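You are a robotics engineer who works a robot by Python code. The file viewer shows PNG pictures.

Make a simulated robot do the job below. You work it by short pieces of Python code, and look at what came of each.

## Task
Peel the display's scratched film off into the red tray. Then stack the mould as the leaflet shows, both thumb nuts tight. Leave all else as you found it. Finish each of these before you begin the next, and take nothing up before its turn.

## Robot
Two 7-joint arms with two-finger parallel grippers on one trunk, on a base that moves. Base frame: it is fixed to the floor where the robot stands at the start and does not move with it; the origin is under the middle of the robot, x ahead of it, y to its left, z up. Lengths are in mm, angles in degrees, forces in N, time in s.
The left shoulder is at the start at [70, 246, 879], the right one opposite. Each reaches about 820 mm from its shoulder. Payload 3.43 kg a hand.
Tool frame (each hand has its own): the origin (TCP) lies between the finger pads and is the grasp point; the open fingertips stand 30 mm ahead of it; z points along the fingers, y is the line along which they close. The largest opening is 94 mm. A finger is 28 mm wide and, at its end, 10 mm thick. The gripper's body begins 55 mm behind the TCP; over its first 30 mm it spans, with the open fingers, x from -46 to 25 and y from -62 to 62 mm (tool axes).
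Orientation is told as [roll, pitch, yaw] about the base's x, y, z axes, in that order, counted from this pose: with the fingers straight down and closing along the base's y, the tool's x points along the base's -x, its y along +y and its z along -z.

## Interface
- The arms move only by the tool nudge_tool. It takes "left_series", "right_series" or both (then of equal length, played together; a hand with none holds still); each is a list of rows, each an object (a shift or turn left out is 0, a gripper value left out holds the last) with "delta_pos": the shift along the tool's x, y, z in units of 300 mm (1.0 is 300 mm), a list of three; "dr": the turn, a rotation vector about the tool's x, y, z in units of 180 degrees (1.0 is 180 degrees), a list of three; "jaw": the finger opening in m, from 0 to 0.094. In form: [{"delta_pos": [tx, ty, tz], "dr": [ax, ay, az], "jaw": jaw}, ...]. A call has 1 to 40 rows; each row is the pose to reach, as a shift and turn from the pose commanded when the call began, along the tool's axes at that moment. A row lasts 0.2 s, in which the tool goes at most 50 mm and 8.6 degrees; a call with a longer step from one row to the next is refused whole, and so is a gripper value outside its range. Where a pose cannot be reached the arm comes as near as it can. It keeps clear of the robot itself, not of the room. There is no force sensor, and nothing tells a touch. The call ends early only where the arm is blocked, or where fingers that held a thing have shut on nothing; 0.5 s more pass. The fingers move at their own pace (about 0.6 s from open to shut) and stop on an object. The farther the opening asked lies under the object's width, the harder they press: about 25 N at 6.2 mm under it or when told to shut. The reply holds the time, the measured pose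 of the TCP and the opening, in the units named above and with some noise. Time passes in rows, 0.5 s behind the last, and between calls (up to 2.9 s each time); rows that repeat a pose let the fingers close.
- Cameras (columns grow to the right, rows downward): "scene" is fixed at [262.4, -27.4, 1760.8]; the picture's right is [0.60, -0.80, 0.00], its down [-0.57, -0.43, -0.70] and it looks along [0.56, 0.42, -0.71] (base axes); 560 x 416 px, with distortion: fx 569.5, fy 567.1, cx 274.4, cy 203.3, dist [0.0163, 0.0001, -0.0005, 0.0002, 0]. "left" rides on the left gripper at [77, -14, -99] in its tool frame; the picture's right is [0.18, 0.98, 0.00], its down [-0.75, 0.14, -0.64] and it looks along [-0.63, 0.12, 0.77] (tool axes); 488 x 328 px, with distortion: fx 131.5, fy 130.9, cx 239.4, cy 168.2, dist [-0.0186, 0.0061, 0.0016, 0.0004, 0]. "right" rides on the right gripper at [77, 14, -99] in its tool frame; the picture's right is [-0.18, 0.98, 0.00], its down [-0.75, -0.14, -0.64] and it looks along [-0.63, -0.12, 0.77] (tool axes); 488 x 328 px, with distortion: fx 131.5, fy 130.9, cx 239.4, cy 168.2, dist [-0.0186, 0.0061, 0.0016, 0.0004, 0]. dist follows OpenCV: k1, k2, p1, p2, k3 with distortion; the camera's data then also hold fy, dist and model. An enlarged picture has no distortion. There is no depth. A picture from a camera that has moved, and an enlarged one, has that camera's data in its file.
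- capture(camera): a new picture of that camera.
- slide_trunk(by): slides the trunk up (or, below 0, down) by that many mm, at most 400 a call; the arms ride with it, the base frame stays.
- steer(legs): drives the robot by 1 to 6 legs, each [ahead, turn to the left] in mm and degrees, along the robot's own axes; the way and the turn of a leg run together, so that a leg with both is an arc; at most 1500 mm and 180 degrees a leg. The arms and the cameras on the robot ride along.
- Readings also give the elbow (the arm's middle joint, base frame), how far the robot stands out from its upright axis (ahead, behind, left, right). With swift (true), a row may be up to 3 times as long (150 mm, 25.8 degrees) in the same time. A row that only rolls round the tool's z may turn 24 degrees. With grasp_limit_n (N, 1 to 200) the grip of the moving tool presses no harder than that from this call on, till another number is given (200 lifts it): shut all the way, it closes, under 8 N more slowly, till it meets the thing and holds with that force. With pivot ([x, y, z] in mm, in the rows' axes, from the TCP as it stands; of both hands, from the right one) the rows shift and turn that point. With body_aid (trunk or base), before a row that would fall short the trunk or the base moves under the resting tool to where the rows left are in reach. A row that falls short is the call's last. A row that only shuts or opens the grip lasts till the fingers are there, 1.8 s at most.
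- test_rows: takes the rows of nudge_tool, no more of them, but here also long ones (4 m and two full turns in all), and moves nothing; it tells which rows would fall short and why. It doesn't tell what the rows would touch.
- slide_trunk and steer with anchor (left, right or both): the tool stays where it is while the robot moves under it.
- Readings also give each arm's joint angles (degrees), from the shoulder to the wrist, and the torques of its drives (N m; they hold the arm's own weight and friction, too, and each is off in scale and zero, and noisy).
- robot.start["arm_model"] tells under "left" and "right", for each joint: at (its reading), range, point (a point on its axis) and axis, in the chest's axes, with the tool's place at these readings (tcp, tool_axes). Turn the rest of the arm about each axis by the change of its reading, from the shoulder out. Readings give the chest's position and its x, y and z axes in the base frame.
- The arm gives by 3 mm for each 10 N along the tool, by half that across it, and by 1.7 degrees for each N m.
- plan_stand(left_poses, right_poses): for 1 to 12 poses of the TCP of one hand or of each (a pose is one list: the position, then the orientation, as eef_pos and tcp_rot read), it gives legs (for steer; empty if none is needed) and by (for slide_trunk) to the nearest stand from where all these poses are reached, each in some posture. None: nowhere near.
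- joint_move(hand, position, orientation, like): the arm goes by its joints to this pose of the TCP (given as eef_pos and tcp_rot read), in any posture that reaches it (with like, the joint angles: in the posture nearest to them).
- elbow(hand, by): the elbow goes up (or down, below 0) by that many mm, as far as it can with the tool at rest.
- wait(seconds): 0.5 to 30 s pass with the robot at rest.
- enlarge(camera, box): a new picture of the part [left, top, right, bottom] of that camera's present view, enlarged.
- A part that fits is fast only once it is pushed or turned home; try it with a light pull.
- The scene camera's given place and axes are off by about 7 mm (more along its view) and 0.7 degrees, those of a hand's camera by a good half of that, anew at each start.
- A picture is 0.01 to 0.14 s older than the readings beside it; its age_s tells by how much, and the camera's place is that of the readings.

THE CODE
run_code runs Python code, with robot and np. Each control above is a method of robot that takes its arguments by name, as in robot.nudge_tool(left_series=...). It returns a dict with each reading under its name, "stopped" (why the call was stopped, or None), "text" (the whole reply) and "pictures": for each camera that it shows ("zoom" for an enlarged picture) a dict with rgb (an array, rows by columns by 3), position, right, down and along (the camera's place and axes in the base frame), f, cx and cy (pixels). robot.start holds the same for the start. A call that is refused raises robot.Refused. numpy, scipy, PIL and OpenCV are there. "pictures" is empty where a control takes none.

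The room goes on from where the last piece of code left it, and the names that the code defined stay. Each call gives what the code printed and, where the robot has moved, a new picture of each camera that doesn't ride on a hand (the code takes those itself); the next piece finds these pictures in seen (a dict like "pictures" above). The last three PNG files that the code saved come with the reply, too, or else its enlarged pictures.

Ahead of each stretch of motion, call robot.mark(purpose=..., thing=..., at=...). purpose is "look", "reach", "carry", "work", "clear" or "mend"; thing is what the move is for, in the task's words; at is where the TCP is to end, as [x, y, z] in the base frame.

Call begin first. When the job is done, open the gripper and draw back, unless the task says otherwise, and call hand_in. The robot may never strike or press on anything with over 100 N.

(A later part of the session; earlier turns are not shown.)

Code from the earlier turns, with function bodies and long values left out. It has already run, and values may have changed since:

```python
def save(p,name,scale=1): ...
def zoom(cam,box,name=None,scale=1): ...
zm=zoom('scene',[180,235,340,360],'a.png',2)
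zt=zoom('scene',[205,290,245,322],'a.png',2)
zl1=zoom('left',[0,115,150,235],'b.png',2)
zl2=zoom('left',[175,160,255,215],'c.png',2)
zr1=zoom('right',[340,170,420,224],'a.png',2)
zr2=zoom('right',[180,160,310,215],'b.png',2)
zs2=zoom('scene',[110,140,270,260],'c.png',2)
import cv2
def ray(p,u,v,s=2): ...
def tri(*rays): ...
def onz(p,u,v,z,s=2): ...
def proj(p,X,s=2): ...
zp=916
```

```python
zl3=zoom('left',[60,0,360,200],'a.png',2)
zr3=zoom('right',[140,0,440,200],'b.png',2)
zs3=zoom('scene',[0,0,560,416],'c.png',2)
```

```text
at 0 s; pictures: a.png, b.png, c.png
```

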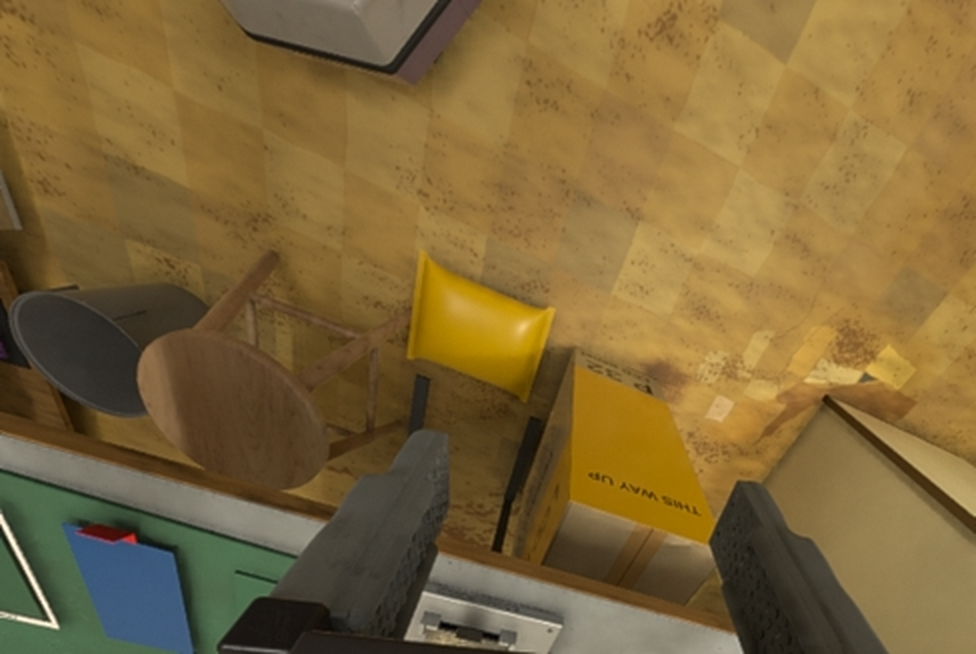

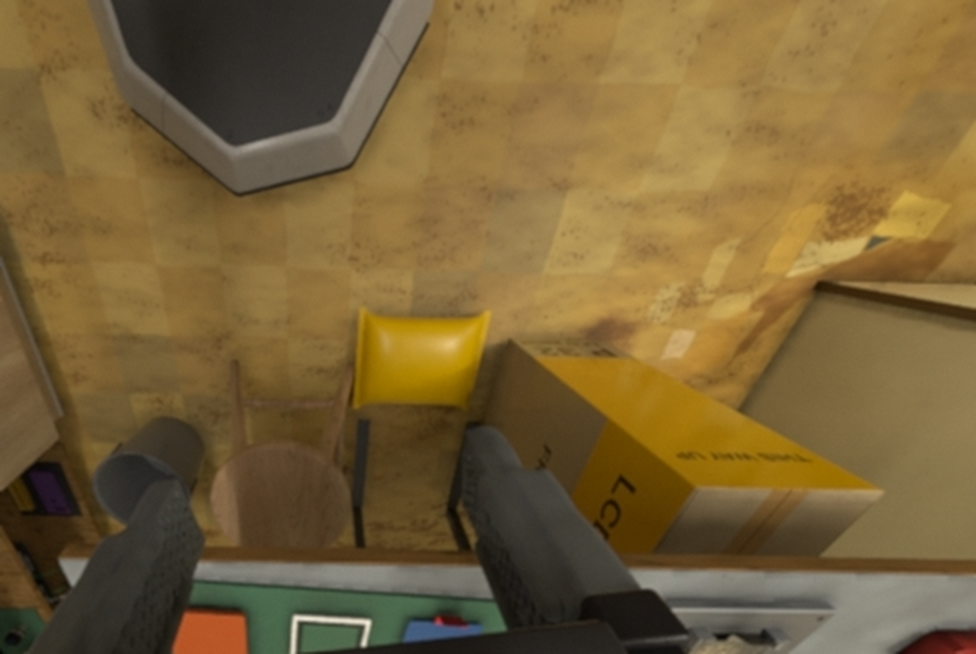

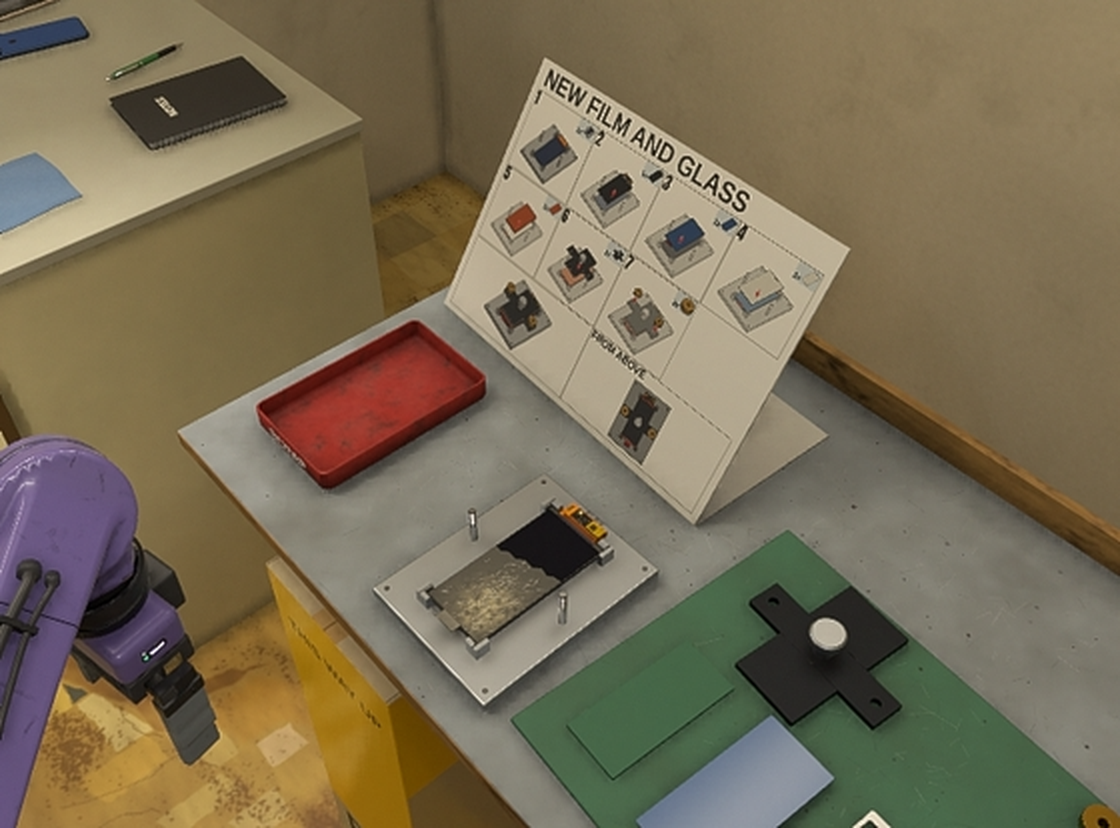

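```python
from scipy.spatial.transform import Rotation as Rot
TH=-11.3
U=np.array([np.cos(np.radians(TH)),np.sin(np.radians(TH)),0]);V=np.array([-U[1],U[0],0]);Z=np.array([0,0,1.])
def uv(X): X=np.array(X,float); return np.array([X@U,X@V,X[2]]).round(1)
def xy(u,v,z): return u*U+v*V+z*Z
for n,a,b in [('bag1',(422,251),(362,309)),('bag2',(555,309),(491,311)),('boxb',(573,347),(510,340)),('boxt1',(569,500),(695,487)),('boxt2',(712,545),(883,492)),('stool',(274,254),(235,362)),('counter',(826,396),(820,282)),('base',(392,72),(353,167)),('base2',(248,35),(240,194))]:
    X,e=tri(ray(zl3,*a),ray(zr3,*b)); print(n,X,uv(X),e)
for n,p,a,z in [('table corner',zs3,(178,433),902),('table edge',zs3,(520,827),902),('leaf L',zs3,(445,303),902),('leaf R',zs3,(696,523),902),('leaf back',zs3,(829,436),902),('knob',zs3,(827,632),945),('hole1',zs3,(773,601),913),('hole2',zs3,(876,703),913),('nut',zs3,(1102,818),918),('nut1',zl1,(303,503),918),('nut2',zl1,(110,449),918),('pad',zr2,(256,333),918),('pad far',zl1,(190,364),918),('gl far',zl1,(490,421),914),('gl far',zl1,(317,385),914),('bl far',zl1,(717,466),914),('bl far',zl1,(570,436),914),('counter',zs3,(362,121),950),('counter',zs3,(0,275),950)]:
    X=onz(p,*a,z); print(n,X,uv(X))
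o,d=ray(zs3,850,249); t=(uv(onz(zs3,696,523,902))[1]-o@V)/(d@V); print('leaf top',uv(o+t*d))
def P(u,v,z,yaw): return list(map(float,xy(u,v,z)))+[0,0,yaw]
r=robot.plan_stand(left_poses=[P(562,497,960,-101),P(660,497,1060,-101),P(640,768,1000,-101)],right_poses=[P(645,497,955,-11),P(645,558,990,-11),P(630,10,940,-11),P(800,270,960,-11),P(800,-20,940,-11)])
print(r)
```

```text
bag1 [483.7 101.1  72.3] [454.5 193.9  72.3] [3.4, 3.4]
bag2 [541.7 393.9  69.1] [454.  492.4  69.1] [1.5, 1.5]
boxb [618.3 448.5  52.3] [518.4 561.   52.3] [1.3, 1.3]
boxt1 [633.8 459.  716.3] [531.6 574.3 716.3] [0.0, 0.0]
boxt2 [653.1 650.2 746.9] [513.  765.6 746.9] [4.2, 4.2]
stool [ 553.1 -234.7   27.5] [ 588.4 -121.8   27.5] [6.1, 6.1]
counter [ 617.6 1122.9   56.2] [ 385.6 1222.1   56.2] [3.6, 3.6]
base [245.6 108.6 206.9] [219.6 154.6 206.9] [2.9, 2.9]
base2 [246.1 -88.9 219.3] [258.7 -39.  219.3] [4.9, 4.9]
table corner [668.8 761.7 902. ] [506.6 878.  902. ]
table edge [552.5 220.  902. ] [498.7 324.  902. ]
leaf L [992.9 675.6 902. ] [841.3 857.1 902. ]
leaf R [891.2 269.5 902. ] [821.1 438.9 902. ]
leaf back [1071.6  220.1  902. ] [1007.7  425.8  902. ]
knob [826.6 104.6 945. ] [790.1 264.5 945. ]
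hole1 [848.9 163.6 913. ] [800.4 326.8 913. ]
hole2 [810.9  45.  913. ] [786.4 203.  913. ]
nut [ 821.8 -137.4  918. ] [832.8  26.3 918. ]
nut1 [ 839.7 -159.1  918. ] [854.6   8.5 918. ]
nut2 [ 797.4 -226.4  918. ] [826.3 -65.8 918. ]
pad [548.2 -69.4 918. ] [551.2  39.4 918. ]
pad far [ 706.9 -120.6  918. ] [716.8  20.3 918. ]
gl far [735.5  -3.7 914. ] [722.  140.5 914. ]
gl far [719.1 -76.6 914. ] [720.2  65.8 914. ]
bl far [757.4 104.8 914. ] [722.2 251.2 914. ]
bl far [742.1  33.4 914. ] [721.2 178.2 914. ]
counter [1167.9  967.4  950. ] [ 955.7 1177.5  950. ]
counter [ 686.1 1070.   950. ] [ 463.1 1183.7  950. ]
leaf top [ 984.2  438.9 1149.2]
{'stopped': None, 'text': 'legs: [[0.0, 45.0], [424.3, 0.0], [0.0, -45.0]]\nby: 200.0', 'legs': [[0.0, 45.0], [424.3, 0.0], [0.0, -45.0]], 'by': 200.0, 'pictures': {}}
at 0 s; pictures: scene
```

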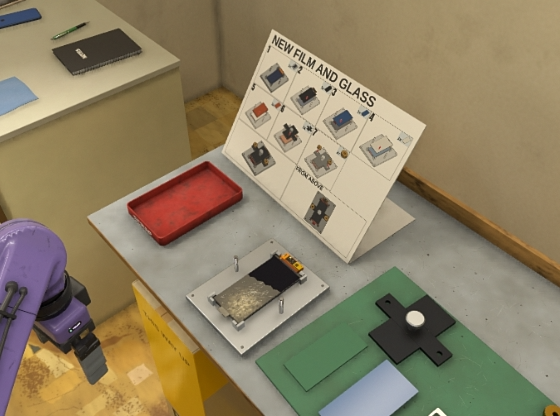

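```python
from scipy.optimize import least_squares
AM=robot.start['arm_model']
def fk(h,q,full=False):
    m=AM[h]; R=np.eye(3); t=np.zeros(3); pts=[];axs=[]
    for i in range(7):
        a=np.array(m['axis'][i]);a=a/np.linalg.norm(a);p=np.array(m['point'][i])
        pts.append(R@p+t);axs.append(R@a)
        Ri=Rot.from_rotvec(a*np.radians(q[i]-m['at'][i])).as_matrix()
        t=R@(p-Ri@p)+t; R=R@Ri
    P_=R@np.array(m['tcp'])+t; Rt=R@np.array(m['tool_axes']).T
    return (P_,Rt,np.array(pts),np.array(axs)) if full else (P_,Rt)
R0=np.diag([-1.,1,-1])
def rpy2R(a): return Rot.from_euler('xyz',a,degrees=True).as_matrix()@R0
def R2rpy(R): return Rot.from_matrix(R@R0.T).as_euler('xyz',degrees=True)
def ik(h,Pw,Rw,chest,head,q0,lim=True,w=0.02):
    C=Rot.from_euler('z',head,degrees=True).as_matrix()
    Pc=C.T@(np.array(Pw)-chest);Rc=C.T@Rw
    rg=np.array(AM[h]['range']).copy()
    if not lim: rg[6]=[-720,720]
    q0=np.clip(np.array(q0,float),rg[:,0]+.01,rg[:,1]-.01)
    def f(q):
        p,R=fk(h,q); return np.r_[p-Pc,300*Rot.from_matrix(R@Rc.T).as_rotvec(),w*(q-q0)]
    s=least_squares(f,q0,bounds=(rg[:,0],rg[:,1]))
    return s.x,np.linalg.norm(s.fun[:6]),C@fk(h,s.x,True)[2][3]+chest
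ch=xy(160,380,1080);hd=9
print(ch)
q=robot.start['left_joint angles']
for t in [(562,497,1000,-101),(562,497,960,-101),(660,497,1060,-101),(620,768,1000,-101)]:
    q,e,el=ik('left',xy(*t[:3]),rpy2R([0,0,t[3]]),ch,hd,q,False);print('L',t,q.round(),round(e,1),uv(el))
q=robot.start['right_joint angles']
for t in [(640,215,945,-11),(645,497,955,-11),(640,110,945,-11),(645,497,955,-11),(635,0,945,-11),(790,265,960,-11),(833,26,945,-11),(645,558,990,-11),(810,-50,945,-11),(645,436,990,-11)]:
    q,e,el=ik('right',xy(*t[:3]),rpy2R([0,0,t[3]]),ch,hd,q,False);print('R',t,q.round(),round(e,1),uv(el))
pl=robot.capture(camera='left')['pictures']['left']
print(uv(onz(pl,783,167,0)),uv(onz(pl,630,242,0)))
```

```text
[ 231.36  341.28 1080.  ]
L (562, 497, 1000, -101) [164. -18.  33.  97.  26. -70. -57.] 0.0 [ 267.7  570.8 1333.7]
L (562, 497, 960, -101) [161. -20.  33. 100.  24. -63. -60.] 0.0 [ 283.   565.  1323.9]
L (660, 497, 1060, -101) [147. -22.  28.  63.  30. -94. -47.] 0.0 [ 336.7  579.5 1287.5]
L (620, 768, 1000, -101) [146.   4.  11.  82.  12. -77. -77.] 0.0 [ 309.3  712.2 1304.2]
R (640, 215, 945, -11) [ 134.   81.   54.  127.   62.  113. -154.] 0.0 [ 465.6  -71.1 1114.1]
R (645, 497, 955, -11) [ 110.   26.   76.   94.   76.  102. -127.] 0.0 [ 588.3  166.9 1168.4]
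R (640, 110, 945, -11) [ 102.  100.   89.  126.   51.  124. -178.] 0.0 [ 390.8 -106.8 1074.5]
R (645, 497, 955, -11) [  92.   27.   98.   94.   50.  122. -135.] 0.0 [ 601.7  168.1 1093.1]
R (635, 0, 945, -11) [  87.  114.  101.  119.   54.  120. -196.] 0.0 [ 323.8 -117.5 1089.7]
R (790, 265, 960, -11) [  91.   56.   99.   88.   46.  125. -173.] 0.0 [ 562.1   26.1 1089.1]
R (833, 26, 945, -11) [  93.   74.   96.   70.   46.  122. -205.] 0.0 [ 507.4  -41.5 1088.3]
R (645, 558, 990, -11) [  91.   13.  106.   79.   38.  134. -144.] 0.0 [ 594.5  238.1 1091.2]
R (810, -50, 945, -11) [  89.   81.  101.   69.   44.  123. -215.] 0.0 [ 478.4  -65.  1084.1]
R (645, 436, 990, -11) [  85.   36.  112.  103.   35.  142. -149.] 0.0 [ 597.5  123.3 1067.3]
[ -54.6 1600.3    0. ] [ 391.9 1266.5    0. ]
at 0 s; pictures: none, as the robot has not moved
```

```python
robot.mark(purpose='reach',thing="the display's scratched film",at=[648,378,962])
r=robot.steer(legs=[[0,55.8],[386,0],[0,-50.8]])
print(r['stopped'],r['robot x, y, heading'])
r=robot.slide_trunk(by=170)
print(r['text']); last=r
pl=robot.capture(camera='left')['pictures']['left'];save(pl,'l.png',2)
pr=robot.capture(camera='right')['pictures']['right'];save(pr,'r.png',2)
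```

```text
None [216.0, 319.8, 5.2]
time: 10.2
left_eef_pos: [593.0, 798.1, 1240.6]
left_tcp_rot: [-0.1, 0.0, 5.3]
left_gripper_width: 94.0
left_joint angles: [169.7, 1.7, -33.4, 67.7, 50.6, -128.8, 14.0]
left_joint torques: [10.64, -5.7, -0.45, -6.93, 0.06, -0.14, 0.09]
left_elbow: [338.2, 607.3, 1331.8]
right_eef_pos: [568.6, 398.1, 1243.2]
right_tcp_rot: [0.0, 0.0, 5.2]
right_gripper_width: 94.1
right_joint angles: [151.2, 2.7, 78.1, 64.3, 95.4, 140.1, -168.5]
right_joint torques: [11.74, 5.48, 3.43, -7.27, 0.1, 0.1, 0.08]
right_elbow: [450.6, 112.2, 1299.0]
trunk travel left (down, up): [-629.0, 211.0]
robot x, y, heading: [216.0, 319.8, 5.3]
stands out: [468.0, 272.0, 502.0, 309.0]
chest position: [215.8, 321.6, 1049.6]
chest axes: [[0.9958, 0.0916, -0.0002], [-0.0916, 0.9958, -0.0003], [0.0002, 0.0003, 1.0]]
at 10 s; pictures: scene, l.png, r.png
```

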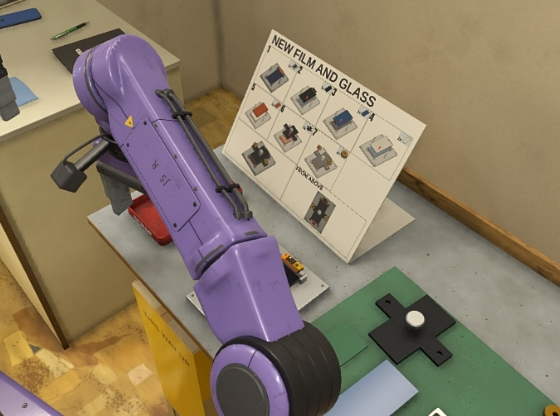

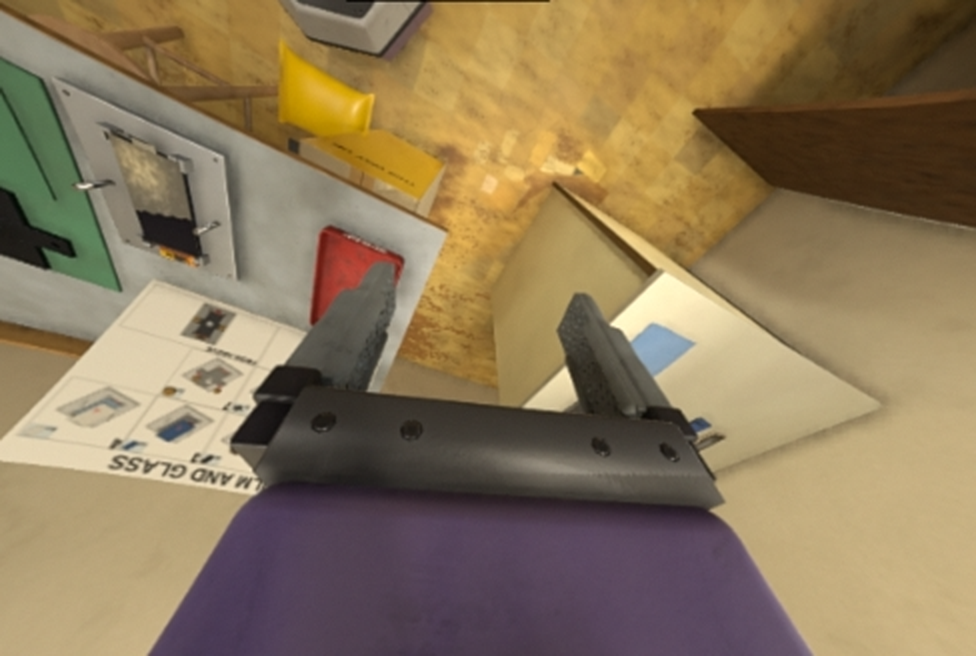

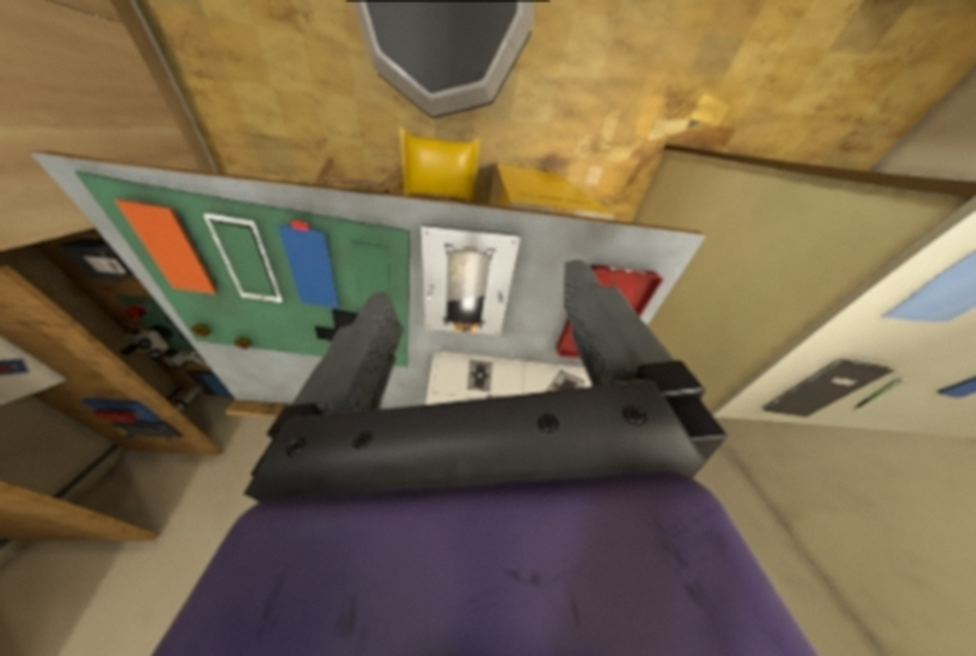

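```python
zr4=zoom('right',[190,110,280,170],'a.png',2)
zl4=zoom('left',[0,30,160,145],'b.png',2)
zr5=zoom('right',[50,90,190,183],'c.png',2)
st0=robot.start; st1=last
```

```text
at 10 s; pictures: a.png, b.png, c.png
```

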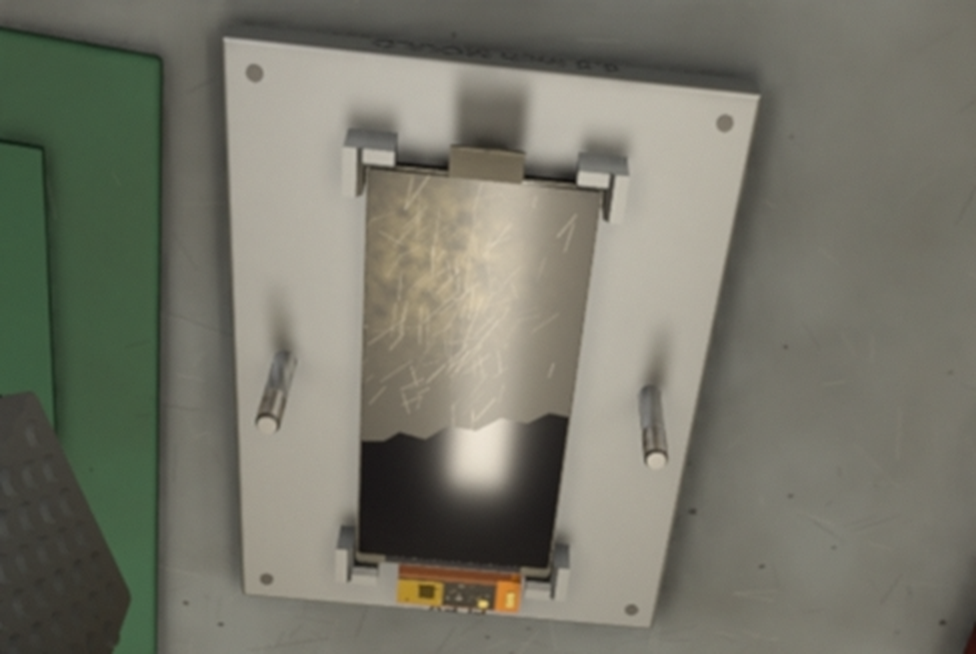

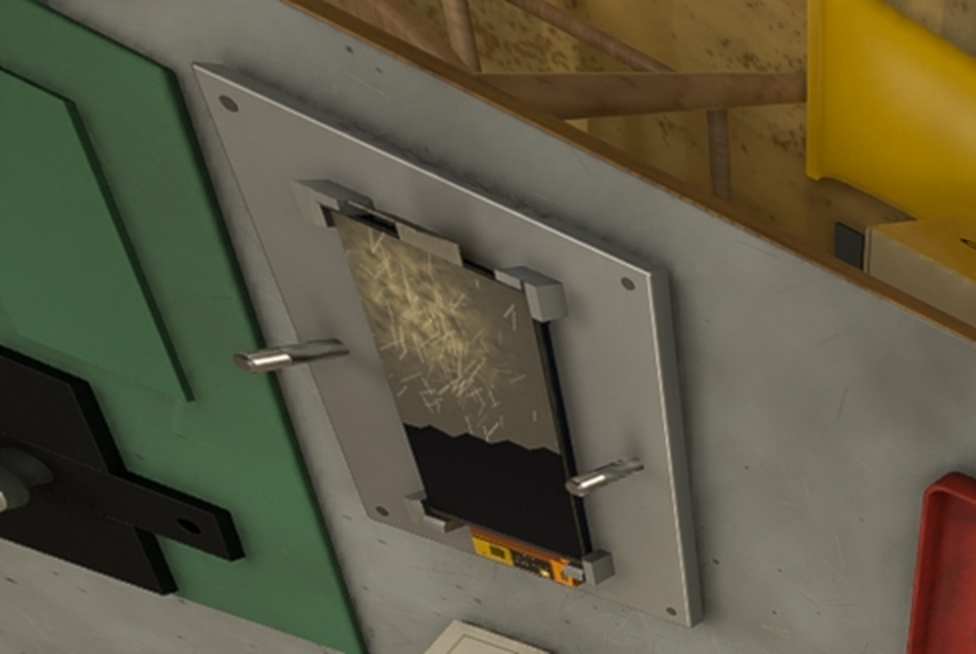

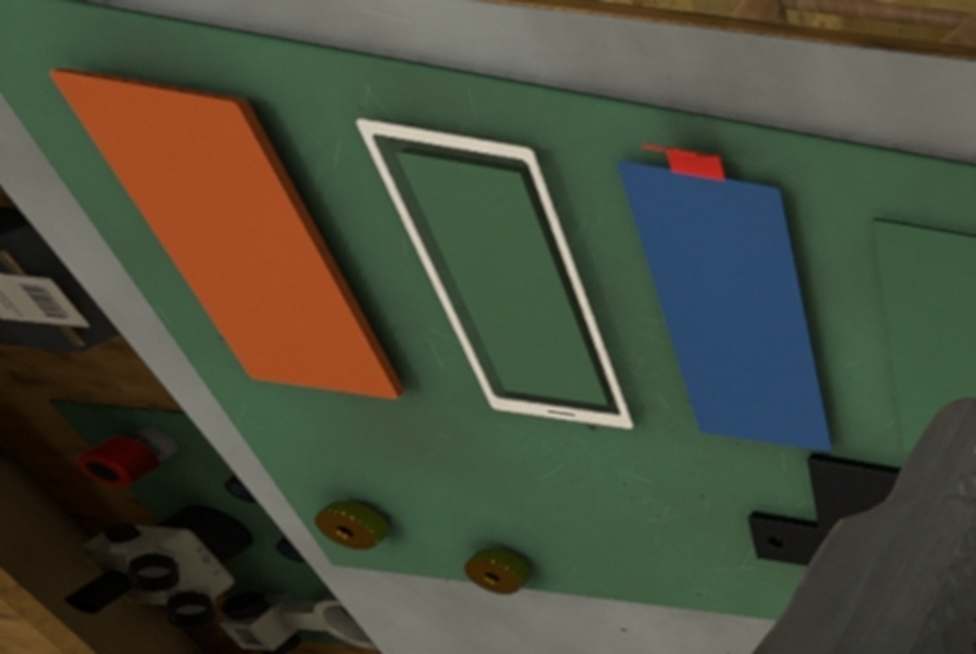

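```python
def tag(p,cam,stop): p['cam']=cam;p['stop']=stop; return p
for p in (zm,zt,zs2,zs3): tag(p,'scene','s')
for p in (zl1,zl2,zl3): tag(p,'left','L0')
for p in (zr1,zr2,zr3): tag(p,'right','R0')
tag(zl4,'left','L1');tag(zr4,'right','R1');tag(zr5,'right','R1')
OBS=[]
def ob(p,sig=1.2,**k):
    for n,a in k.items(): OBS.append((p,n,np.array(a,float),sig))
ob(zm,NL=(115,400),NR=(442,742),FR=(972,335),FL=(637,47),sL=(398,144),sR=(700,421),sp1=(236,762),sp2=(222,732),tL=(481,260),tR=(692,379))
ob(zt,4,tabL=(275,408),tabR=(478,617),tbR=(565,708),trR=(678,625),trL=(475,418))
ob(zl2,NL=(653,391),sp1=(284,141),sp2=(322,158),tabL=(399,437),tabR=(304,416),tbR=(313,374))
ob(zr1,NL=(634,234),sp1=(274,76),sp2=(306,85),tabL=(468,335),tabR=(370,334),tbR=(307,291),sL=(461,583))
ob(zr4,NL=(724.5,123),NR=(254,73),FR=(266,579),FL=(631,609.5),sL=(656,461),sR=(267,425),tL=(570,416),tR=(362,441),trR=(449,176),trL=(522,183))
ob(zl4,NL=(628,284),NR=(229,103.5),FR=(382,511),FL=(671,611),sL=(574,487),sR=(243,361),tL=(560,453),tR=(405,423),sp1=(348,49),sp2=(379,70),trL=(462,266))
ob(zl1,2,gNR=(157,156),gNL=(387,217),gFL=(490,421),gFR=(317,385),bNR=(496,245),bNL=(682,295),bFL=(717,466),bFR=(570,436),n1=(303,503),n2=(110,449),pFL=(190,364),h2=(647,514))
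ob(zr2,2,gNR=(369,333),gNL=(550,343),bNR=(640,346),bNL=(812,356),pNL=(256,333))
ob(zr5,2,gNR=(357,120),gNL=(532,149),gFL=(633,428),gFR=(493,408),bNR=(618,162),bNL=(779,188),bFL=(831,451),bFR=(702,432),n1=(492,577),n2=(344,532),pFL=(393,398),pNL=(234,100),pNR=(51,72),pFR=(252,379),h2=(775,541))
ob(zs3,1.0,bFL=(773,716),bFR=(834,778),bNL=(638,820),h1=(773,601),h2=(876,703),n1=(1102,818),gFL=(872,811))
ob(zl4,2,h1=(189,526))
CAL={'scene':np.zeros(6),'left':np.zeros(6),'right':np.zeros(6)};STOP={};PT={}
def corr(p,cal=None,stop=None):
    cal=CAL if cal is None else cal; stop=STOP if stop is None else stop
    c=cal[p['cam']]+stop.get(p['stop'],np.zeros(6))
    if 'M' not in p:
        M=np.array([p['right'],p['down'],p['along']]).T; u_,s_,vt=np.linalg.svd(M); p['M']=u_@vt
    M=p['M']; M2=M@cv2.Rodrigues(np.radians(c[3:]))[0]
    q={k:p[k] for k in ('f','cx','cy','fy','dist','rgb') if k in p}
    q.update(position=p['position']+M@c[:3],right=M2[:,0],down=M2[:,1],along=M2[:,2]); return q
EXTRA=[]
def BA(verbose=True):
    from collections import defaultdict
    byp=defaultdict(list)
    for o in OBS: byp[o[1]].append(o)
    names=[n for n in byp if len({o[0]['stop'] for o in byp[n]})>1]
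    obs=[o for o in OBS if o[1] in names]
    stops=sorted({o[0]['stop'] for o in obs}-{'s'}); cams=['scene','left','right']
    pics={id(o[0]):o[0] for o in obs}
    x0=np.r_[np.concatenate([CAL[c] for c in cams]),np.concatenate([STOP.get(s,np.zeros(6)) for s in stops]),np.concatenate([PT[n] if n in PT else tri(*[ray(corr(o[0]),*o[2]) for o in byp[n]])[0] for n in names])]
    def un(x):
        cal={c:x[6*i:6*i+6] for i,c in enumerate(cams)};k=18
        st={s:x[k+6*i:k+6*i+6] for i,s in enumerate(stops)};k+=6*len(stops)
        return cal,st,{n:x[k+3*i:k+3*i+3] for i,n in enumerate(names)}
    def f(x):
        cal,st,pt=un(x); cp={i:corr(p,cal,st) for i,p in pics.items()}
        r=[(proj(cp[id(p)],pt[n])-a)/s for p,n,a,s in obs]
        r.append(cal['scene']/[5,5,8,.5,.5,.5]);r+= [cal[c]/[2.7,2.7,3.5,.3,.3,.3] for c in cams[1:]]
        r+=[st[s]/([.8,.8,.8,.08,.08,.08] if s in('L0','R0') else [.35,.35,.35,.05,.05,.05]) for s in stops]
        zz=np.array([pt[n][2] for n in('NL','NR','FL','FR')]); r.append((zz-zz.mean())/.1); r.append([(pt['sL'][2]-pt['sR'][2])/.1])
        for e in EXTRA: r.append(e(cal,st,pt))
        return np.concatenate(r)
    s=least_squares(f,x0,loss='soft_l1',f_scale=1.5)
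    cal,st,pt=un(s.x);CAL.update(cal);STOP.update(st);PT.update(pt)
    sd=un(np.sqrt(np.diag(np.linalg.inv(s.jac.T@s.jac))))
    if verbose:
        for c in cams: print(c,cal[c],sd[0][c])
        for k in stops: print(k,st[k])
        for n in names:
            if verbose is True or n in verbose: print(n,uv(pt[n]),sd[2][n])
    e=np.linalg.norm(s.fun[:2*len(obs)].reshape(-1,2),axis=1);print('rms',np.sqrt((e**2).mean()),[(o[0]['stop'],o[1],round(x,1)) for o,x in zip(obs,e) if x>2.2])
BA()
for i in range(3):
    r=robot.capture(camera='right');print(r['pictures']['right']['position'],r['pictures']['right']['along'],r.keys())
```

```text
scene [ 2.98 -0.45 -4.52  0.22 -0.11 -0.  ] [3.67 3.36 3.09 0.17 0.22 0.13]
left [-0.51 -0.56 -0.14 -0.58  0.07  0.51] [1.98 2.02 2.48 0.16 0.13 0.12]
right [ 1.28 -0.12  0.1  -0.4   0.1  -0.26] [2.01 1.99 2.43 0.17 0.13 0.12]
L0 [-0.42 -0.75 -0.29  0.01 -0.02  0.04]
L1 [ 0.07  0.11  0.05 -0.02  0.01 -0.01]
R0 [ 0.57  0.79 -0.34 -0.1   0.02 -0.01]
R1 [-0.08 -0.13  0.06  0.02 -0.01 -0.  ]
NL [550.8 567.5 920.2] [2.45 2.19 2.46]
NR [551.1 427.5 920.1] [2.44 2.23 2.46]
FR [740.5 428.  920.1] [2.72 2.46 2.46]
FL [740.4 567.8 920.1] [2.77 2.4  2.46]
sL [645.6 559.4 960.1] [2.52 2.25 2.44]
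sR [645.9 435.7 960.1] [2.51 2.3  2.44]
sp1 [513.  464.9 905.8] [2.42 2.18 2.44]
sp2 [515.4 474.2 905.8] [2.42 2.18 2.44]
tL [651.  532.2 929.9] [2.57 2.3  2.5 ]
tR [668.5 463.4 929.5] [2.58 2.33 2.5 ]
tabL [556.4 508.5 946.8] [2.44 2.19 2.44]
tabR [557.  486.5 946.1] [2.43 2.19 2.44]
tbR [562.1 486.2 930.2] [2.45 2.21 2.45]
trR [572.  486.5 930. ] [2.48 2.22 2.56]
trL [571.8 508.4 930.4] [2.46 2.21 2.45]
gNR [557.4  86.  918.1] [2.65 2.57 2.66]
gNL [561.4 157.3 918.6] [2.6  2.46 2.62]
gFL [708.8 147.5 919.6] [2.79 2.77 2.76]
gFR [704.8  76.3 919.9] [3.44 4.36 3.54]
bNR [563.5 193.4 917.9] [2.58 2.41 2.6 ]
bNL [567.8 263.  918.3] [2.52 2.34 2.55]
bFL [714.8 252.3 917.7] [2.79 2.63 2.78]
bFR [708.2 184.1 919.8] [2.78 2.71 2.77]
n1 [829.1  25.6 928.1] [3.12 3.23 2.97]
n2 [801.8 -47.9 925.4] [4.15 5.77 3.8 ]
pFL [702.3  29.9 922.5] [3.42 4.65 3.54]
h2 [787.1 202.6 918.7] [2.96 2.81 2.84]
pNL [552.3  42.7 922.9] [2.71 2.66 2.78]
h1 [801.2 326.3 919.7] [2.93 2.72 2.73]
rms 0.7122771182890058 []
[ 489.   406.  1343.4] [ 0.64 -0.06 -0.77] dict_keys(['stopped', 'text', 'taken', 'pictures'])
[ 489.   406.  1343.4] [ 0.64 -0.06 -0.77] dict_keys(['stopped', 'text', 'taken', 'pictures'])
[ 489.   406.  1343.4] [ 0.64 -0.06 -0.77] dict_keys(['stopped', 'text', 'taken', 'pictures'])
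at 10 s; pictures: none, as the robot has not moved
```

```python
zfl=tag(zoom('left',[140,105,360,235],'a.png',2),'left','L1')
zfr=tag(zoom('right',[130,105,350,235],'b.png',2),'right','R1')
zfs=tag(zoom('scene',[40,130,160,225],'c.png',2),'scene','s')
def toolpts(st,h,pts):
    R=rpy2R(st[h+'_tcp_rot']);return [np.array(st[h+'_eef_pos'])+R@np.array(p) for p in pts]
pts=[(x,y,30) for y in(-47,47) for x in(-7,0,7)]
print([proj(corr(zfl),X).round() for X in toolpts(st1,'left',pts)])
print([proj(corr(zfr),X).round() for X in toolpts(st1,'right',pts)])
print([proj(corr(zfs),X).round() for X in toolpts(st1,'right',pts)])
```

```text
[array([260., 231.]), array([260., 207.]), array([259., 182.]), array([605., 281.]), array([614., 260.]), array([624., 239.])]
[array([319., 280.]), array([310., 259.]), array([300., 238.]), array([662., 228.]), array([662., 204.]), array([663., 179.])]
[array([1306.,  923.]), array([1276.,  953.]), array([1247.,  984.]), array([827., 683.]), array([796., 711.]), array([765., 739.])]
at 10 s; pictures: a.png, b.png, c.png
```

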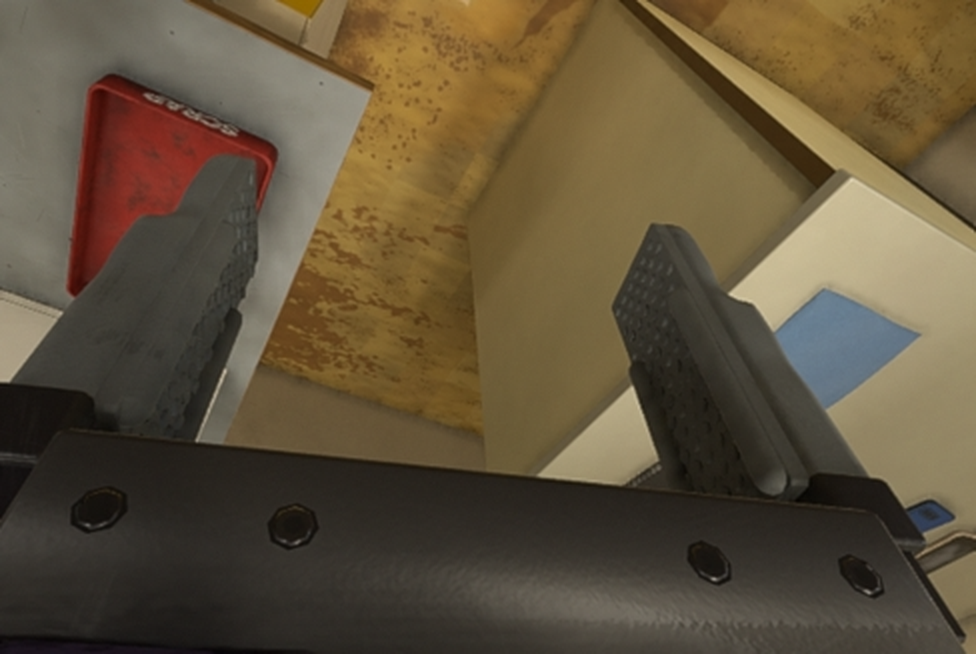

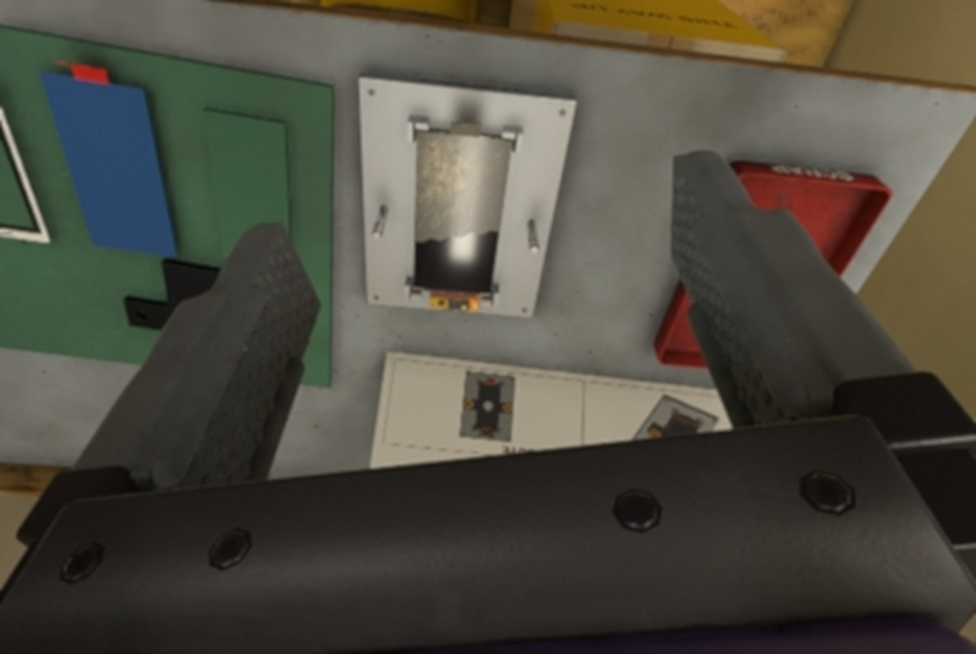

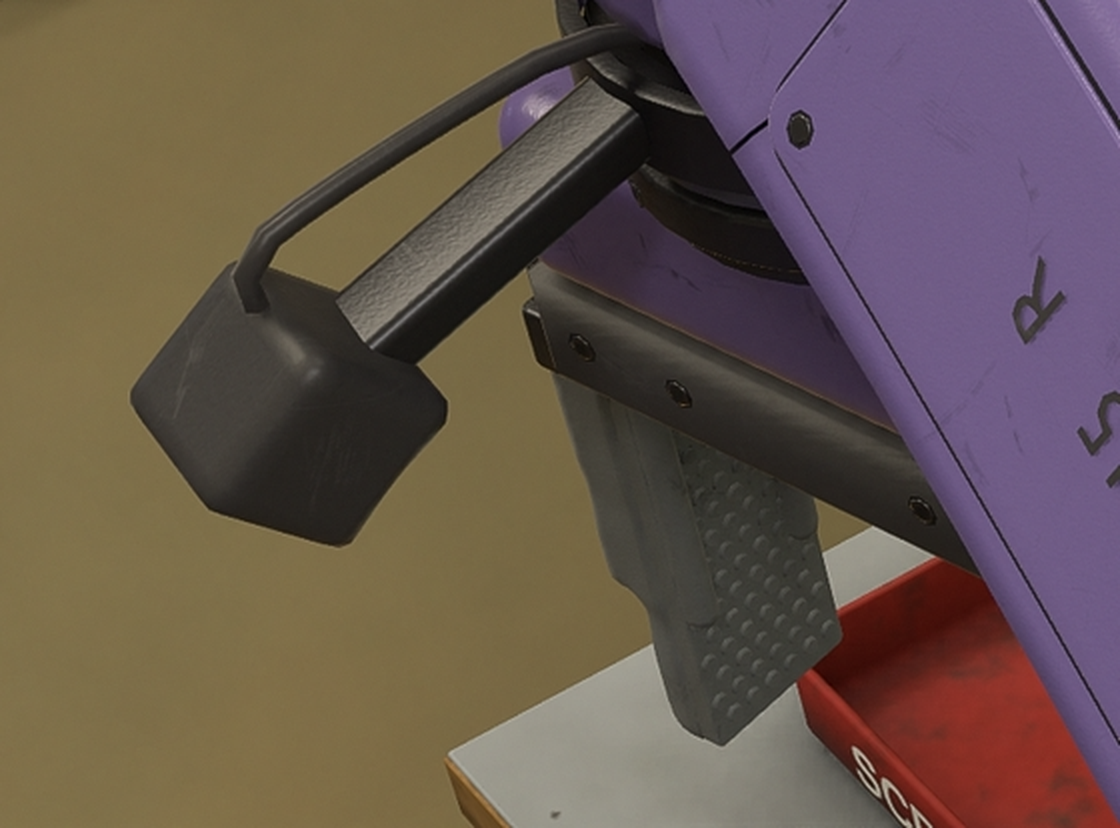

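```python
def tipcon(p,st,h,lst,sig):
    Xs=toolpts(st,h,[a for a,b in lst]); px=np.array([b for a,b in lst],float)
    def e(cal,stp,pt):
        c=corr(p,cal,{}); return ((np.array([proj(c,X) for X in Xs])-px)/sig).ravel()
    return e
for p,h in((zfl,'left'),(zfr,'right'),(zl1,'left'),(zr1,'right')):
    st=st1 if p['stop'][1]=='1' else st0
    R=rpy2R(st[h+'_tcp_rot']);print(R.T@(p['position']-st[h+'_eef_pos']),(R.T@p['along']).round(4)*100,(R.T@p['right']).round(4)*100)
EXTRA[:]=[tipcon(zfr,st1,'right',[((14,-47,30),(279,223)),((-14,-47,30),(319,303)),((14,47,30),(673,156)),((-14,47,30),(672,256))],2.5),
 tipcon(zfl,st1,'left',[((14,-47,30),(257,160)),((-14,-47,30),(257,256)),((14,47,30),(652,224)),((-14,47,30),(612,306))],2.5),
 tipcon(zfs,st1,'right',[((14,47,30),(723,745)),((-14,47,30),(843,637))],5)]
BA()
for e in EXTRA: print(e(CAL,STOP,PT))
```

```text
[ 78.7  -14.97 -99.17] [-63.12  11.63  76.69] [18.19 98.33  0.06]
[  78.56   15.08 -100.2 ] [-63.18 -11.81  76.61] [-18.35  98.3    0.01]
[ 76.53 -14.23 -99.16] [-62.97  11.68  76.8 ] [18.39 98.29  0.12]
[ 78.27  12.5  -97.86] [-63.06 -11.81  76.71] [-18.52  98.27  -0.1 ]
scene [ 1.07  1.68  0.53  0.16  0.09 -0.1 ] [2.68 2.05 1.97 0.13 0.18 0.11]
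left [-2.1  -2.81  6.51 -0.56  0.06  0.51] [0.45 0.58 0.86 0.14 0.11 0.09]
right [ 1.21 -2.95  6.79 -0.48  0.07 -0.28] [0.46 0.59 0.81 0.15 0.12 0.11]
L0 [ 0.04 -0.72 -0.34  0.01 -0.01  0.03]
L1 [ 0.12  0.07  0.02 -0.01  0.02 -0.  ]
R0 [ 0.72  0.98 -0.43 -0.11  0.03 -0.  ]
R1 [-0.14 -0.14  0.04  0.02 -0.01 -0.01]
NL [553.3 567.3 913.8] [0.93 0.69 1.07]
NR [553.7 427.5 913.8] [0.93 0.75 1.08]
FR [743.2 427.9 913.8] [1.31 0.99 1.09]
FL [743.1 567.6 913.8] [1.35 0.92 1.08]
sL [648.  559.3 953.9] [1.01 0.74 1.04]
sR [648.3 435.7 953.9] [1.01 0.81 1.04]
sp1 [515.5 464.8 899.5] [0.9  0.7  1.08]
sp2 [518.  474.  899.5] [0.9  0.69 1.07]
tL [653.5 532.  923.6] [1.1  0.81 1.16]
tR [671.  463.2 923.2] [1.11 0.84 1.16]
tabL [558.8 508.4 940.5] [0.91 0.7  1.05]
tabR [559.5 486.4 939.8] [0.92 0.7  1.05]
tbR [564.5 486.1 923.9] [0.94 0.72 1.07]
trR [574.5 486.4 923.7] [1.   0.73 1.33]
trL [574.3 508.3 924.1] [0.93 0.7  1.08]
gNR [560.   86.  911.8] [1.4  1.4  1.56]
gNL [564.  157.3 912.3] [1.31 1.2  1.47]
gFL [711.8 147.3 913.1] [1.53 1.49 1.64]
gFR [707.7  76.  913.4] [2.56 3.71 2.75]
bNR [566.1 193.4 911.5] [1.28 1.12 1.43]
bNL [570.4 263.  912. ] [1.14 0.96 1.32]
bFL [717.7 252.1 911.2] [1.53 1.31 1.66]
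bFR [711.1 184.  913.2] [1.51 1.41 1.65]
n1 [832.6  24.8 921.4] [1.94 1.98 1.96]
n2 [805.1 -48.7 918.6] [3.42 5.22 3.05]
pFL [705.2  29.5 915.9] [2.54 4.08 2.77]
h2 [790.3 202.3 912.1] [1.74 1.5  1.75]
pNL [555.   42.7 916.5] [1.5  1.55 1.74]
h1 [804.  326.  913.4] [1.65 1.39 1.59]
rms 0.7293110632192032 []
[ 0.4  -1.33  0.96  1.65 -0.16 -0.47 -0.97  0.27]
[-0.19 -0.82  1.1   1.54 -0.64 -1.2  -1.24  1.04]
[-0.97  0.36 -0.04 -0.34]
at 10 s; pictures: none, as the robot has not moved
```

```python
def mount(h):
    s=-1 if h=='left' else 1; az=np.radians(10.6); el=np.arccos(0.7667)
    al=np.array([-np.sin(el)*np.cos(az),-s*np.sin(el)*np.sin(az),np.cos(el)]); ri=np.array([-s*np.sin(az),np.cos(az),0])
    return np.array([77,s*14.4,-99.]),np.array([ri,np.cross(al,ri),al]).T
def toolof(p):
    corr(p); t,Mn=mount(p['cam']); R=p['M']@Mn.T; return p['position']-R@t,R
for p in (zl1,zr1,zfl,zfr): X,R=toolof(p);print(X,R2rpy(R))
def tipcon(p,ph,lst,sig):
    X,R=toolof(ph); Xs=[X+R@np.array(a) for a,b in lst]; px=np.array([b for a,b in lst],float)
    def e(cal,stp,pt):
        c=corr(p,cal,{}); return ((np.array([proj(c,X) for X in Xs])-px)/sig).ravel()
    return e
EXTRA[:]=[tipcon(zfr,zfr,[((14,-47,30),(279,223)),((-14,-47,30),(319,303)),((14,47,30),(673,156)),((-14,47,30),(672,256))],2.5),
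 tipcon(zfl,zfl,[((14,-47,30),(257,160)),((-14,-47,30),(257,256)),((14,47,30),(652,224)),((-14,47,30),(612,306))],2.5),
 tipcon(zfs,zfr,[((14,47,30),(723,745)),((-14,47,30),(843,637))],5)]
BA(['NL','sL','sR','tabL','tabR','tbR','sp1'])
CMD={'left':list(toolof(zfl)),'right':list(toolof(zfr))}; JAW={'left':94.,'right':94.}
def ori(yaw,tilt=0,taz=0):
    # yaw in table frame; the fingers lean by tilt toward azimuth taz (table frame)
    R=Rot.from_euler('z',yaw+TH,degrees=True).as_matrix()@R0
    d=np.cos(np.radians(taz))*U+np.sin(np.radians(taz))*V
    return Rot.from_rotvec(np.cross(-Z,d)*np.radians(tilt)).as_matrix()@R
def ease(n,a=.25):
    t=np.arange(1,n+1)/n; v=1/(1-a)
    return np.where(t<a,v*t*t/(2*a),np.where(t>1-a,1-v*(1-t)**2/(2*a),v*(t-a/2)))
def seg(A,Pn,Rn,n,via=(),jaw=None,j0=None,turn=0,a=.25,rs=(0,1)):
    P0,Ra=A[0],A[1]; ctrl=[np.array(P0)]+[np.array(x,float) for x in via]+[np.array(Pn,float)]
    D=Rot.from_matrix(Ra.T@Rn); q=D.as_quat(); tw=2*np.arctan2(q[2],q[3]); tw=(tw+np.pi)%(2*np.pi)-np.pi
    sw=(D*Rot.from_rotvec([0,0,-tw])).as_rotvec(); tw+=2*np.pi*turn; out=[]
    for s in ease(n,a):
        c=ctrl
        while len(c)>1: c=[(1-s)*x+s*y for x,y in zip(c,c[1:])]
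        k=np.clip((s-rs[0])/(rs[1]-rs[0]),0,1)
        R=Ra@(Rot.from_rotvec(sw*k)*Rot.from_rotvec([0,0,tw*k])).as_matrix()
        out.append((c[0],R,jaw))
    return out
def rows(h,path):
    P0,Ra=CMD[h]; o=[]
    for X,R,j in path:
        d={'delta_pos':[float(x) for x in Ra.T@(X-P0)/300],'dr':[float(x) for x in Rot.from_matrix(Ra.T@R).as_rotvec()/np.pi]}
        if j is not None: d['jaw']=float(j)/1000
        o.append(d)
    return o
def test(**k):
    r=robot.test_rows(**{h+'_series':rows(h,p) for h,p in k.items()}); print(r['text']); return r
NST=[1];LOG=[]
def go(opt={},quiet=False,**k):
    global last
    r=robot.nudge_tool(**{h+'_series':rows(h,p) for h,p in k.items()},**opt); last=r; NST[0]+=1
    if r['stopped']: print('STOPPED',r['text'])
    for h,p in k.items():
        CMD[h]=[p[-1][0].copy(),p[-1][1].copy()] if not r['stopped'] else [np.array(r[h+'_eef_pos']),rpy2R(r[h+'_tcp_rot'])]
        LOG.append((h,CMD[h][0].copy(),CMD[h][1].copy(),{a:b for a,b in r.items() if a!='pictures'}))
        if not quiet: print(h,'t',r['time'],'cmd',uv(p[-1][0]),'read',uv(r[h+'_eef_pos']),r[h+'_tcp_rot'],'w',r[h+'_gripper_width'],'\n  q',r[h+'_joint angles'],'\n  tq',r[h+'_joint torques'],'el',uv(r[h+'_elbow']))
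    return r
def hz(h,box=None,name=None):
    p=robot.capture(camera=h)['pictures'][h] if box is None else robot.enlarge(camera=h,box=[float(x) for x in box])['pictures']['zoom']
    tag(p,h,'s' if h=='scene' else h[0].upper()+str(NST[0]))
    if name: save(p,name,2)
    return p
def look(h,X,w,name=None):
    p=hz(h); c=(proj(corr(p),X)+.5)/2; H,W=p['rgb'].shape[:2]; hh=w*H/W
    x0=int(np.clip(c[0]-w/2,0,W-w));y0=int(np.clip(c[1]-hh/2,0,H-hh))
    return hz(h,[x0,y0,x0+w,y0+int(hh)],name)
def mark(purpose,thing,X): robot.mark(purpose=purpose,thing=thing,at=[float(round(x,1)) for x in X])
print(Rot.from_matrix(CMD['right'][1].T@ori(-184)).as_rotvec(degrees=True))
pR=seg(CMD['right'],xy(620,215,1080),ori(-184),24,turn=1)
pL=seg(CMD['left'],xy(562,497.4,1005),ori(-90),24,via=[xy(540,560,1150)],jaw=26)
test(left=pL,right=pR)
```

```text
[ 418.7   438.31 1071.8 ] [ 0.01  0.   -0.01]
[ 354.97   42.01 1074.32] [ 0.06  0.12 -0.07]
[ 591.39  797.16 1240.76] [-0.14  0.01  5.18]
[ 567.09  398.64 1244.48] [-0.02 -0.05  5.22]
scene [-0.33  0.71 -0.25  0.11  0.09 -0.13] [2.71 2.04 1.98 0.13 0.18 0.12]
left [-2.39 -4.02  4.73 -0.61  0.07  0.47] [0.47 0.59 0.94 0.14 0.12 0.1 ]
right [ 1.56 -3.37  5.05 -0.48  0.06 -0.31] [0.46 0.6  0.81 0.15 0.12 0.11]
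L0 [ 0.55 -0.2  -0.44 -0.02 -0.    0.03]
L1 [ 0.17  0.06  0.01 -0.01  0.02  0.  ]
R0 [ 0.68  1.19 -0.52 -0.13  0.04  0.01]
R1 [-0.25 -0.19  0.08  0.03 -0.02 -0.01]
NL [551.6 567.  915.4] [0.94 0.7  1.06]
sL [646.1 559.  955.5] [1.02 0.75 1.03]
sR [646.5 435.6 955.5] [1.03 0.81 1.03]
sp1 [513.8 464.7 901. ] [0.91 0.71 1.06]
tabL [557.1 508.2 942. ] [0.92 0.71 1.04]
tabR [557.8 486.3 941.4] [0.93 0.71 1.04]
tbR [562.8 485.9 925.5] [0.95 0.74 1.06]
rms 0.7385957090976354 []
[  -0.08   -0.01 -159.48]
left hand would fall short: row 6, 7, 8, 9, 10, 11, 12, 13, 14, 15, 16, 17, 18, 19, 20, 21, 22, 23, 24 (row 6: the arm would meet the robot's body; short by 5.0 mm and 1.0 degrees; another posture of the arm reaches the last pose; with body_aid the robot looks for a place from which the rows are in reach)
right hand would fall short: row 20, 21, 22, 23, 24 (row 20: joint 7 at its end (1 is at the shoulder); short by 7.0 mm and 178.0 degrees; another posture of the arm reaches the last pose; with body_aid the robot looks for a place from which the rows are in reach)
at 10 s; pictures: scene
```

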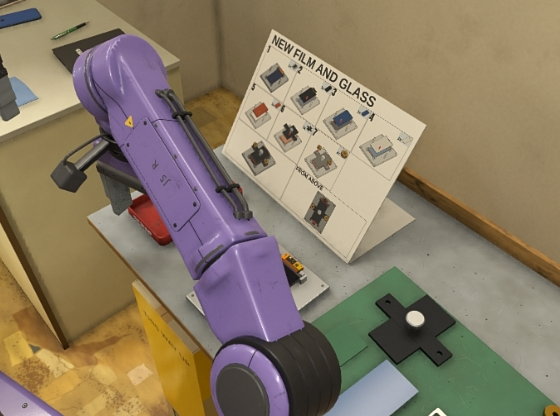

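```python
def rows(h,path):
    P0,Ra=CMD[h]; o=[]; prev=np.zeros(3)
    for X,R,j in path:
        w=Rot.from_matrix(Ra.T@R).as_rotvec(); n=np.linalg.norm(w)
        if n>1e-6: w=min([w*(n+2*np.pi*k)/n for k in(-1,0,1)],key=lambda c:np.linalg.norm(c-prev))
        prev=w
        d={'delta_pos':[float(x) for x in Ra.T@(X-P0)/300],'dr':[float(x) for x in w/np.pi]}
        if j is not None: d['jaw']=float(j)/1000
        o.append(d)
    return o
for h in CMD:
    X,R=toolof(zfl if h=='left' else zfr)
    C=np.array(st1['chest axes']).T; Xf,Rf=fk(h,st1[h+'_joint angles']); Xf=C@Xf+st1['chest position']
    print(X,st1[h+'_eef_pos'],Xf,R2rpy(C@Rf))
    CMD[h]=[(X+st1[h+'_eef_pos'])/2,rpy2R([0,0,5.23])]
pR=seg(CMD['right'],xy(620,215,1080),ori(-184),32,turn=1)
test(right=pR)
pL=seg(CMD['left'],xy(562,497.4,1005),ori(-90),32,via=[xy(500,850,1100),xy(562,560,1080)],jaw=26)
test(left=pL)
test(left=pL,right=pR)
print([uv(p[0]) for p in pL])
```

```text
[ 591.39  797.16 1240.76] [593.0, 798.1, 1240.6] [ 591.51  797.82 1241.9 ] [-0.01 -0.03  5.26]
[ 567.09  398.64 1244.48] [568.6, 398.1, 1243.2] [ 567.06  397.15 1244.7 ] [ 0.05 -0.08  5.24]
every row is in reach
left hand would fall short: row 13, 14, 15, 16, 17, 18, 19, 20, 21, 22, 23, 24, 25, 26, 27, 28, 29, 30, 31, 32 (row 13: the arm would meet the robot's body; short by 6.0 mm and 1.0 degrees; another posture of the arm reaches the last pose; with body_aid the robot looks for a place from which the rows are in reach)
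left hand would fall short: row 13, 14, 15, 16, 17, 18, 19, 20, 21, 22, 23, 24, 25, 26, 27, 28, 29, 30, 31, 32 (row 13: the arm would meet the robot's body; short by 6.0 mm and 1.0 degrees; another posture of the arm reaches the last pose; with body_aid the robot looks for a place from which the rows are in reach)
[array([ 425. ,  897.8, 1239.6]), array([ 426.8,  896.6, 1236.3]), array([ 429.7,  894.4, 1231. ]), array([ 433.8,  891. , 1223.7]), array([ 439. ,  885.8, 1214.7]), array([ 445.3,  878.7, 1204.1]), array([ 452.6,  868.9, 1192.4]), array([ 460.9,  856.1, 1179.6]), array([ 469.5,  840.8, 1166.9]), array([ 477.8,  824. , 1155.1]), array([ 485.9,  806. , 1144. ]), array([ 493.7,  786.8, 1133.7]), array([ 501.2,  766.7, 1124.1]), array([ 508.3,  746. , 1115. ]), array([ 515.1,  724.7, 1106.4]), array([ 521.6,  703.2, 1098.2]), array([ 527.6,  681.6, 1090.4]), array([ 533.2,  660.1, 1082.8]), array([ 538.4,  639. , 1075.4]), array([ 543.1,  618.4, 1068.2]), array([ 547.4,  598.6, 1060.9]), array([ 551.1,  579.7, 1053.7]), array([ 554.4,  561.9, 1046.3]), array([ 557.1,  545.5, 1038.7]), array([ 559.1,  531.5, 1031.4]), array([ 560.4,  520.6, 1024.8]), array([ 561.2,  512.4, 1019. ]), array([ 561.7,  506.4, 1014.1]), array([ 561.9,  502.2, 1010.2]), array([ 562. ,  499.4, 1007.3]), array([ 562. ,  497.9, 1005.6]), array([ 562. ,  497.4, 1005. ])]
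at 10 s; pictures: scene
```

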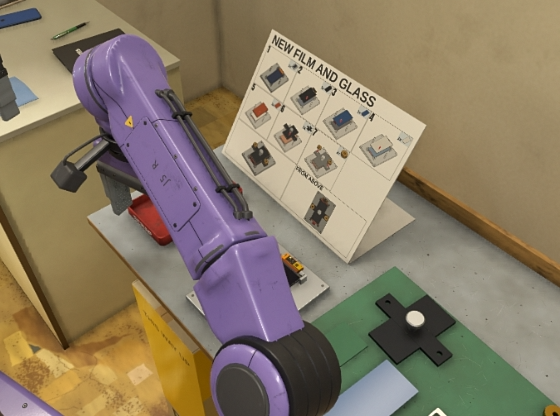

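```python
pR=seg(CMD['right'],xy(620,215,1080),ori(-184),30,turn=1,a=.18)
mark('clear','room for peeling the scratched film',xy(620,215,1080))
go(right=pR)
pL=seg(CMD['left'],xy(562,497.4,1005),ori(-90),20,via=[xy(562,520,1100)],jaw=26)
test(left=pL)
pr=hz('right',None,'r.png');X,R=toolof(pr);print(uv(X),R2rpy(R))
```

```text
right t 16.8 cmd [ 620.  215. 1080.] read [ 619.5  214.  1081.2] [-0.1, -0.1, 164.6] w 94.1 
  q [153.1, 59.4, 54.8, 110.1, 80.1, 125.7, 20.8] 
  tq [10.81, -5.92, 6.92, -5.06, 0.08, 0.02, 0.04] el [ 440.4  -57.6 1192.5]
left hand would fall short: row 5, 6, 7, 8, 9, 10, 11, 12, 13, 14, 15, 16, 17, 18, 19, 20 (row 5: the arm would meet the robot's body; short by 21.0 mm and 3.0 degrees; another posture of the arm reaches the last pose; with body_aid the robot looks for a place from which the rows are in reach)
[ 620.   214.  1078.9] [ -0.04  -0.2  164.57]
at 17 s; pictures: scene, r.png
```

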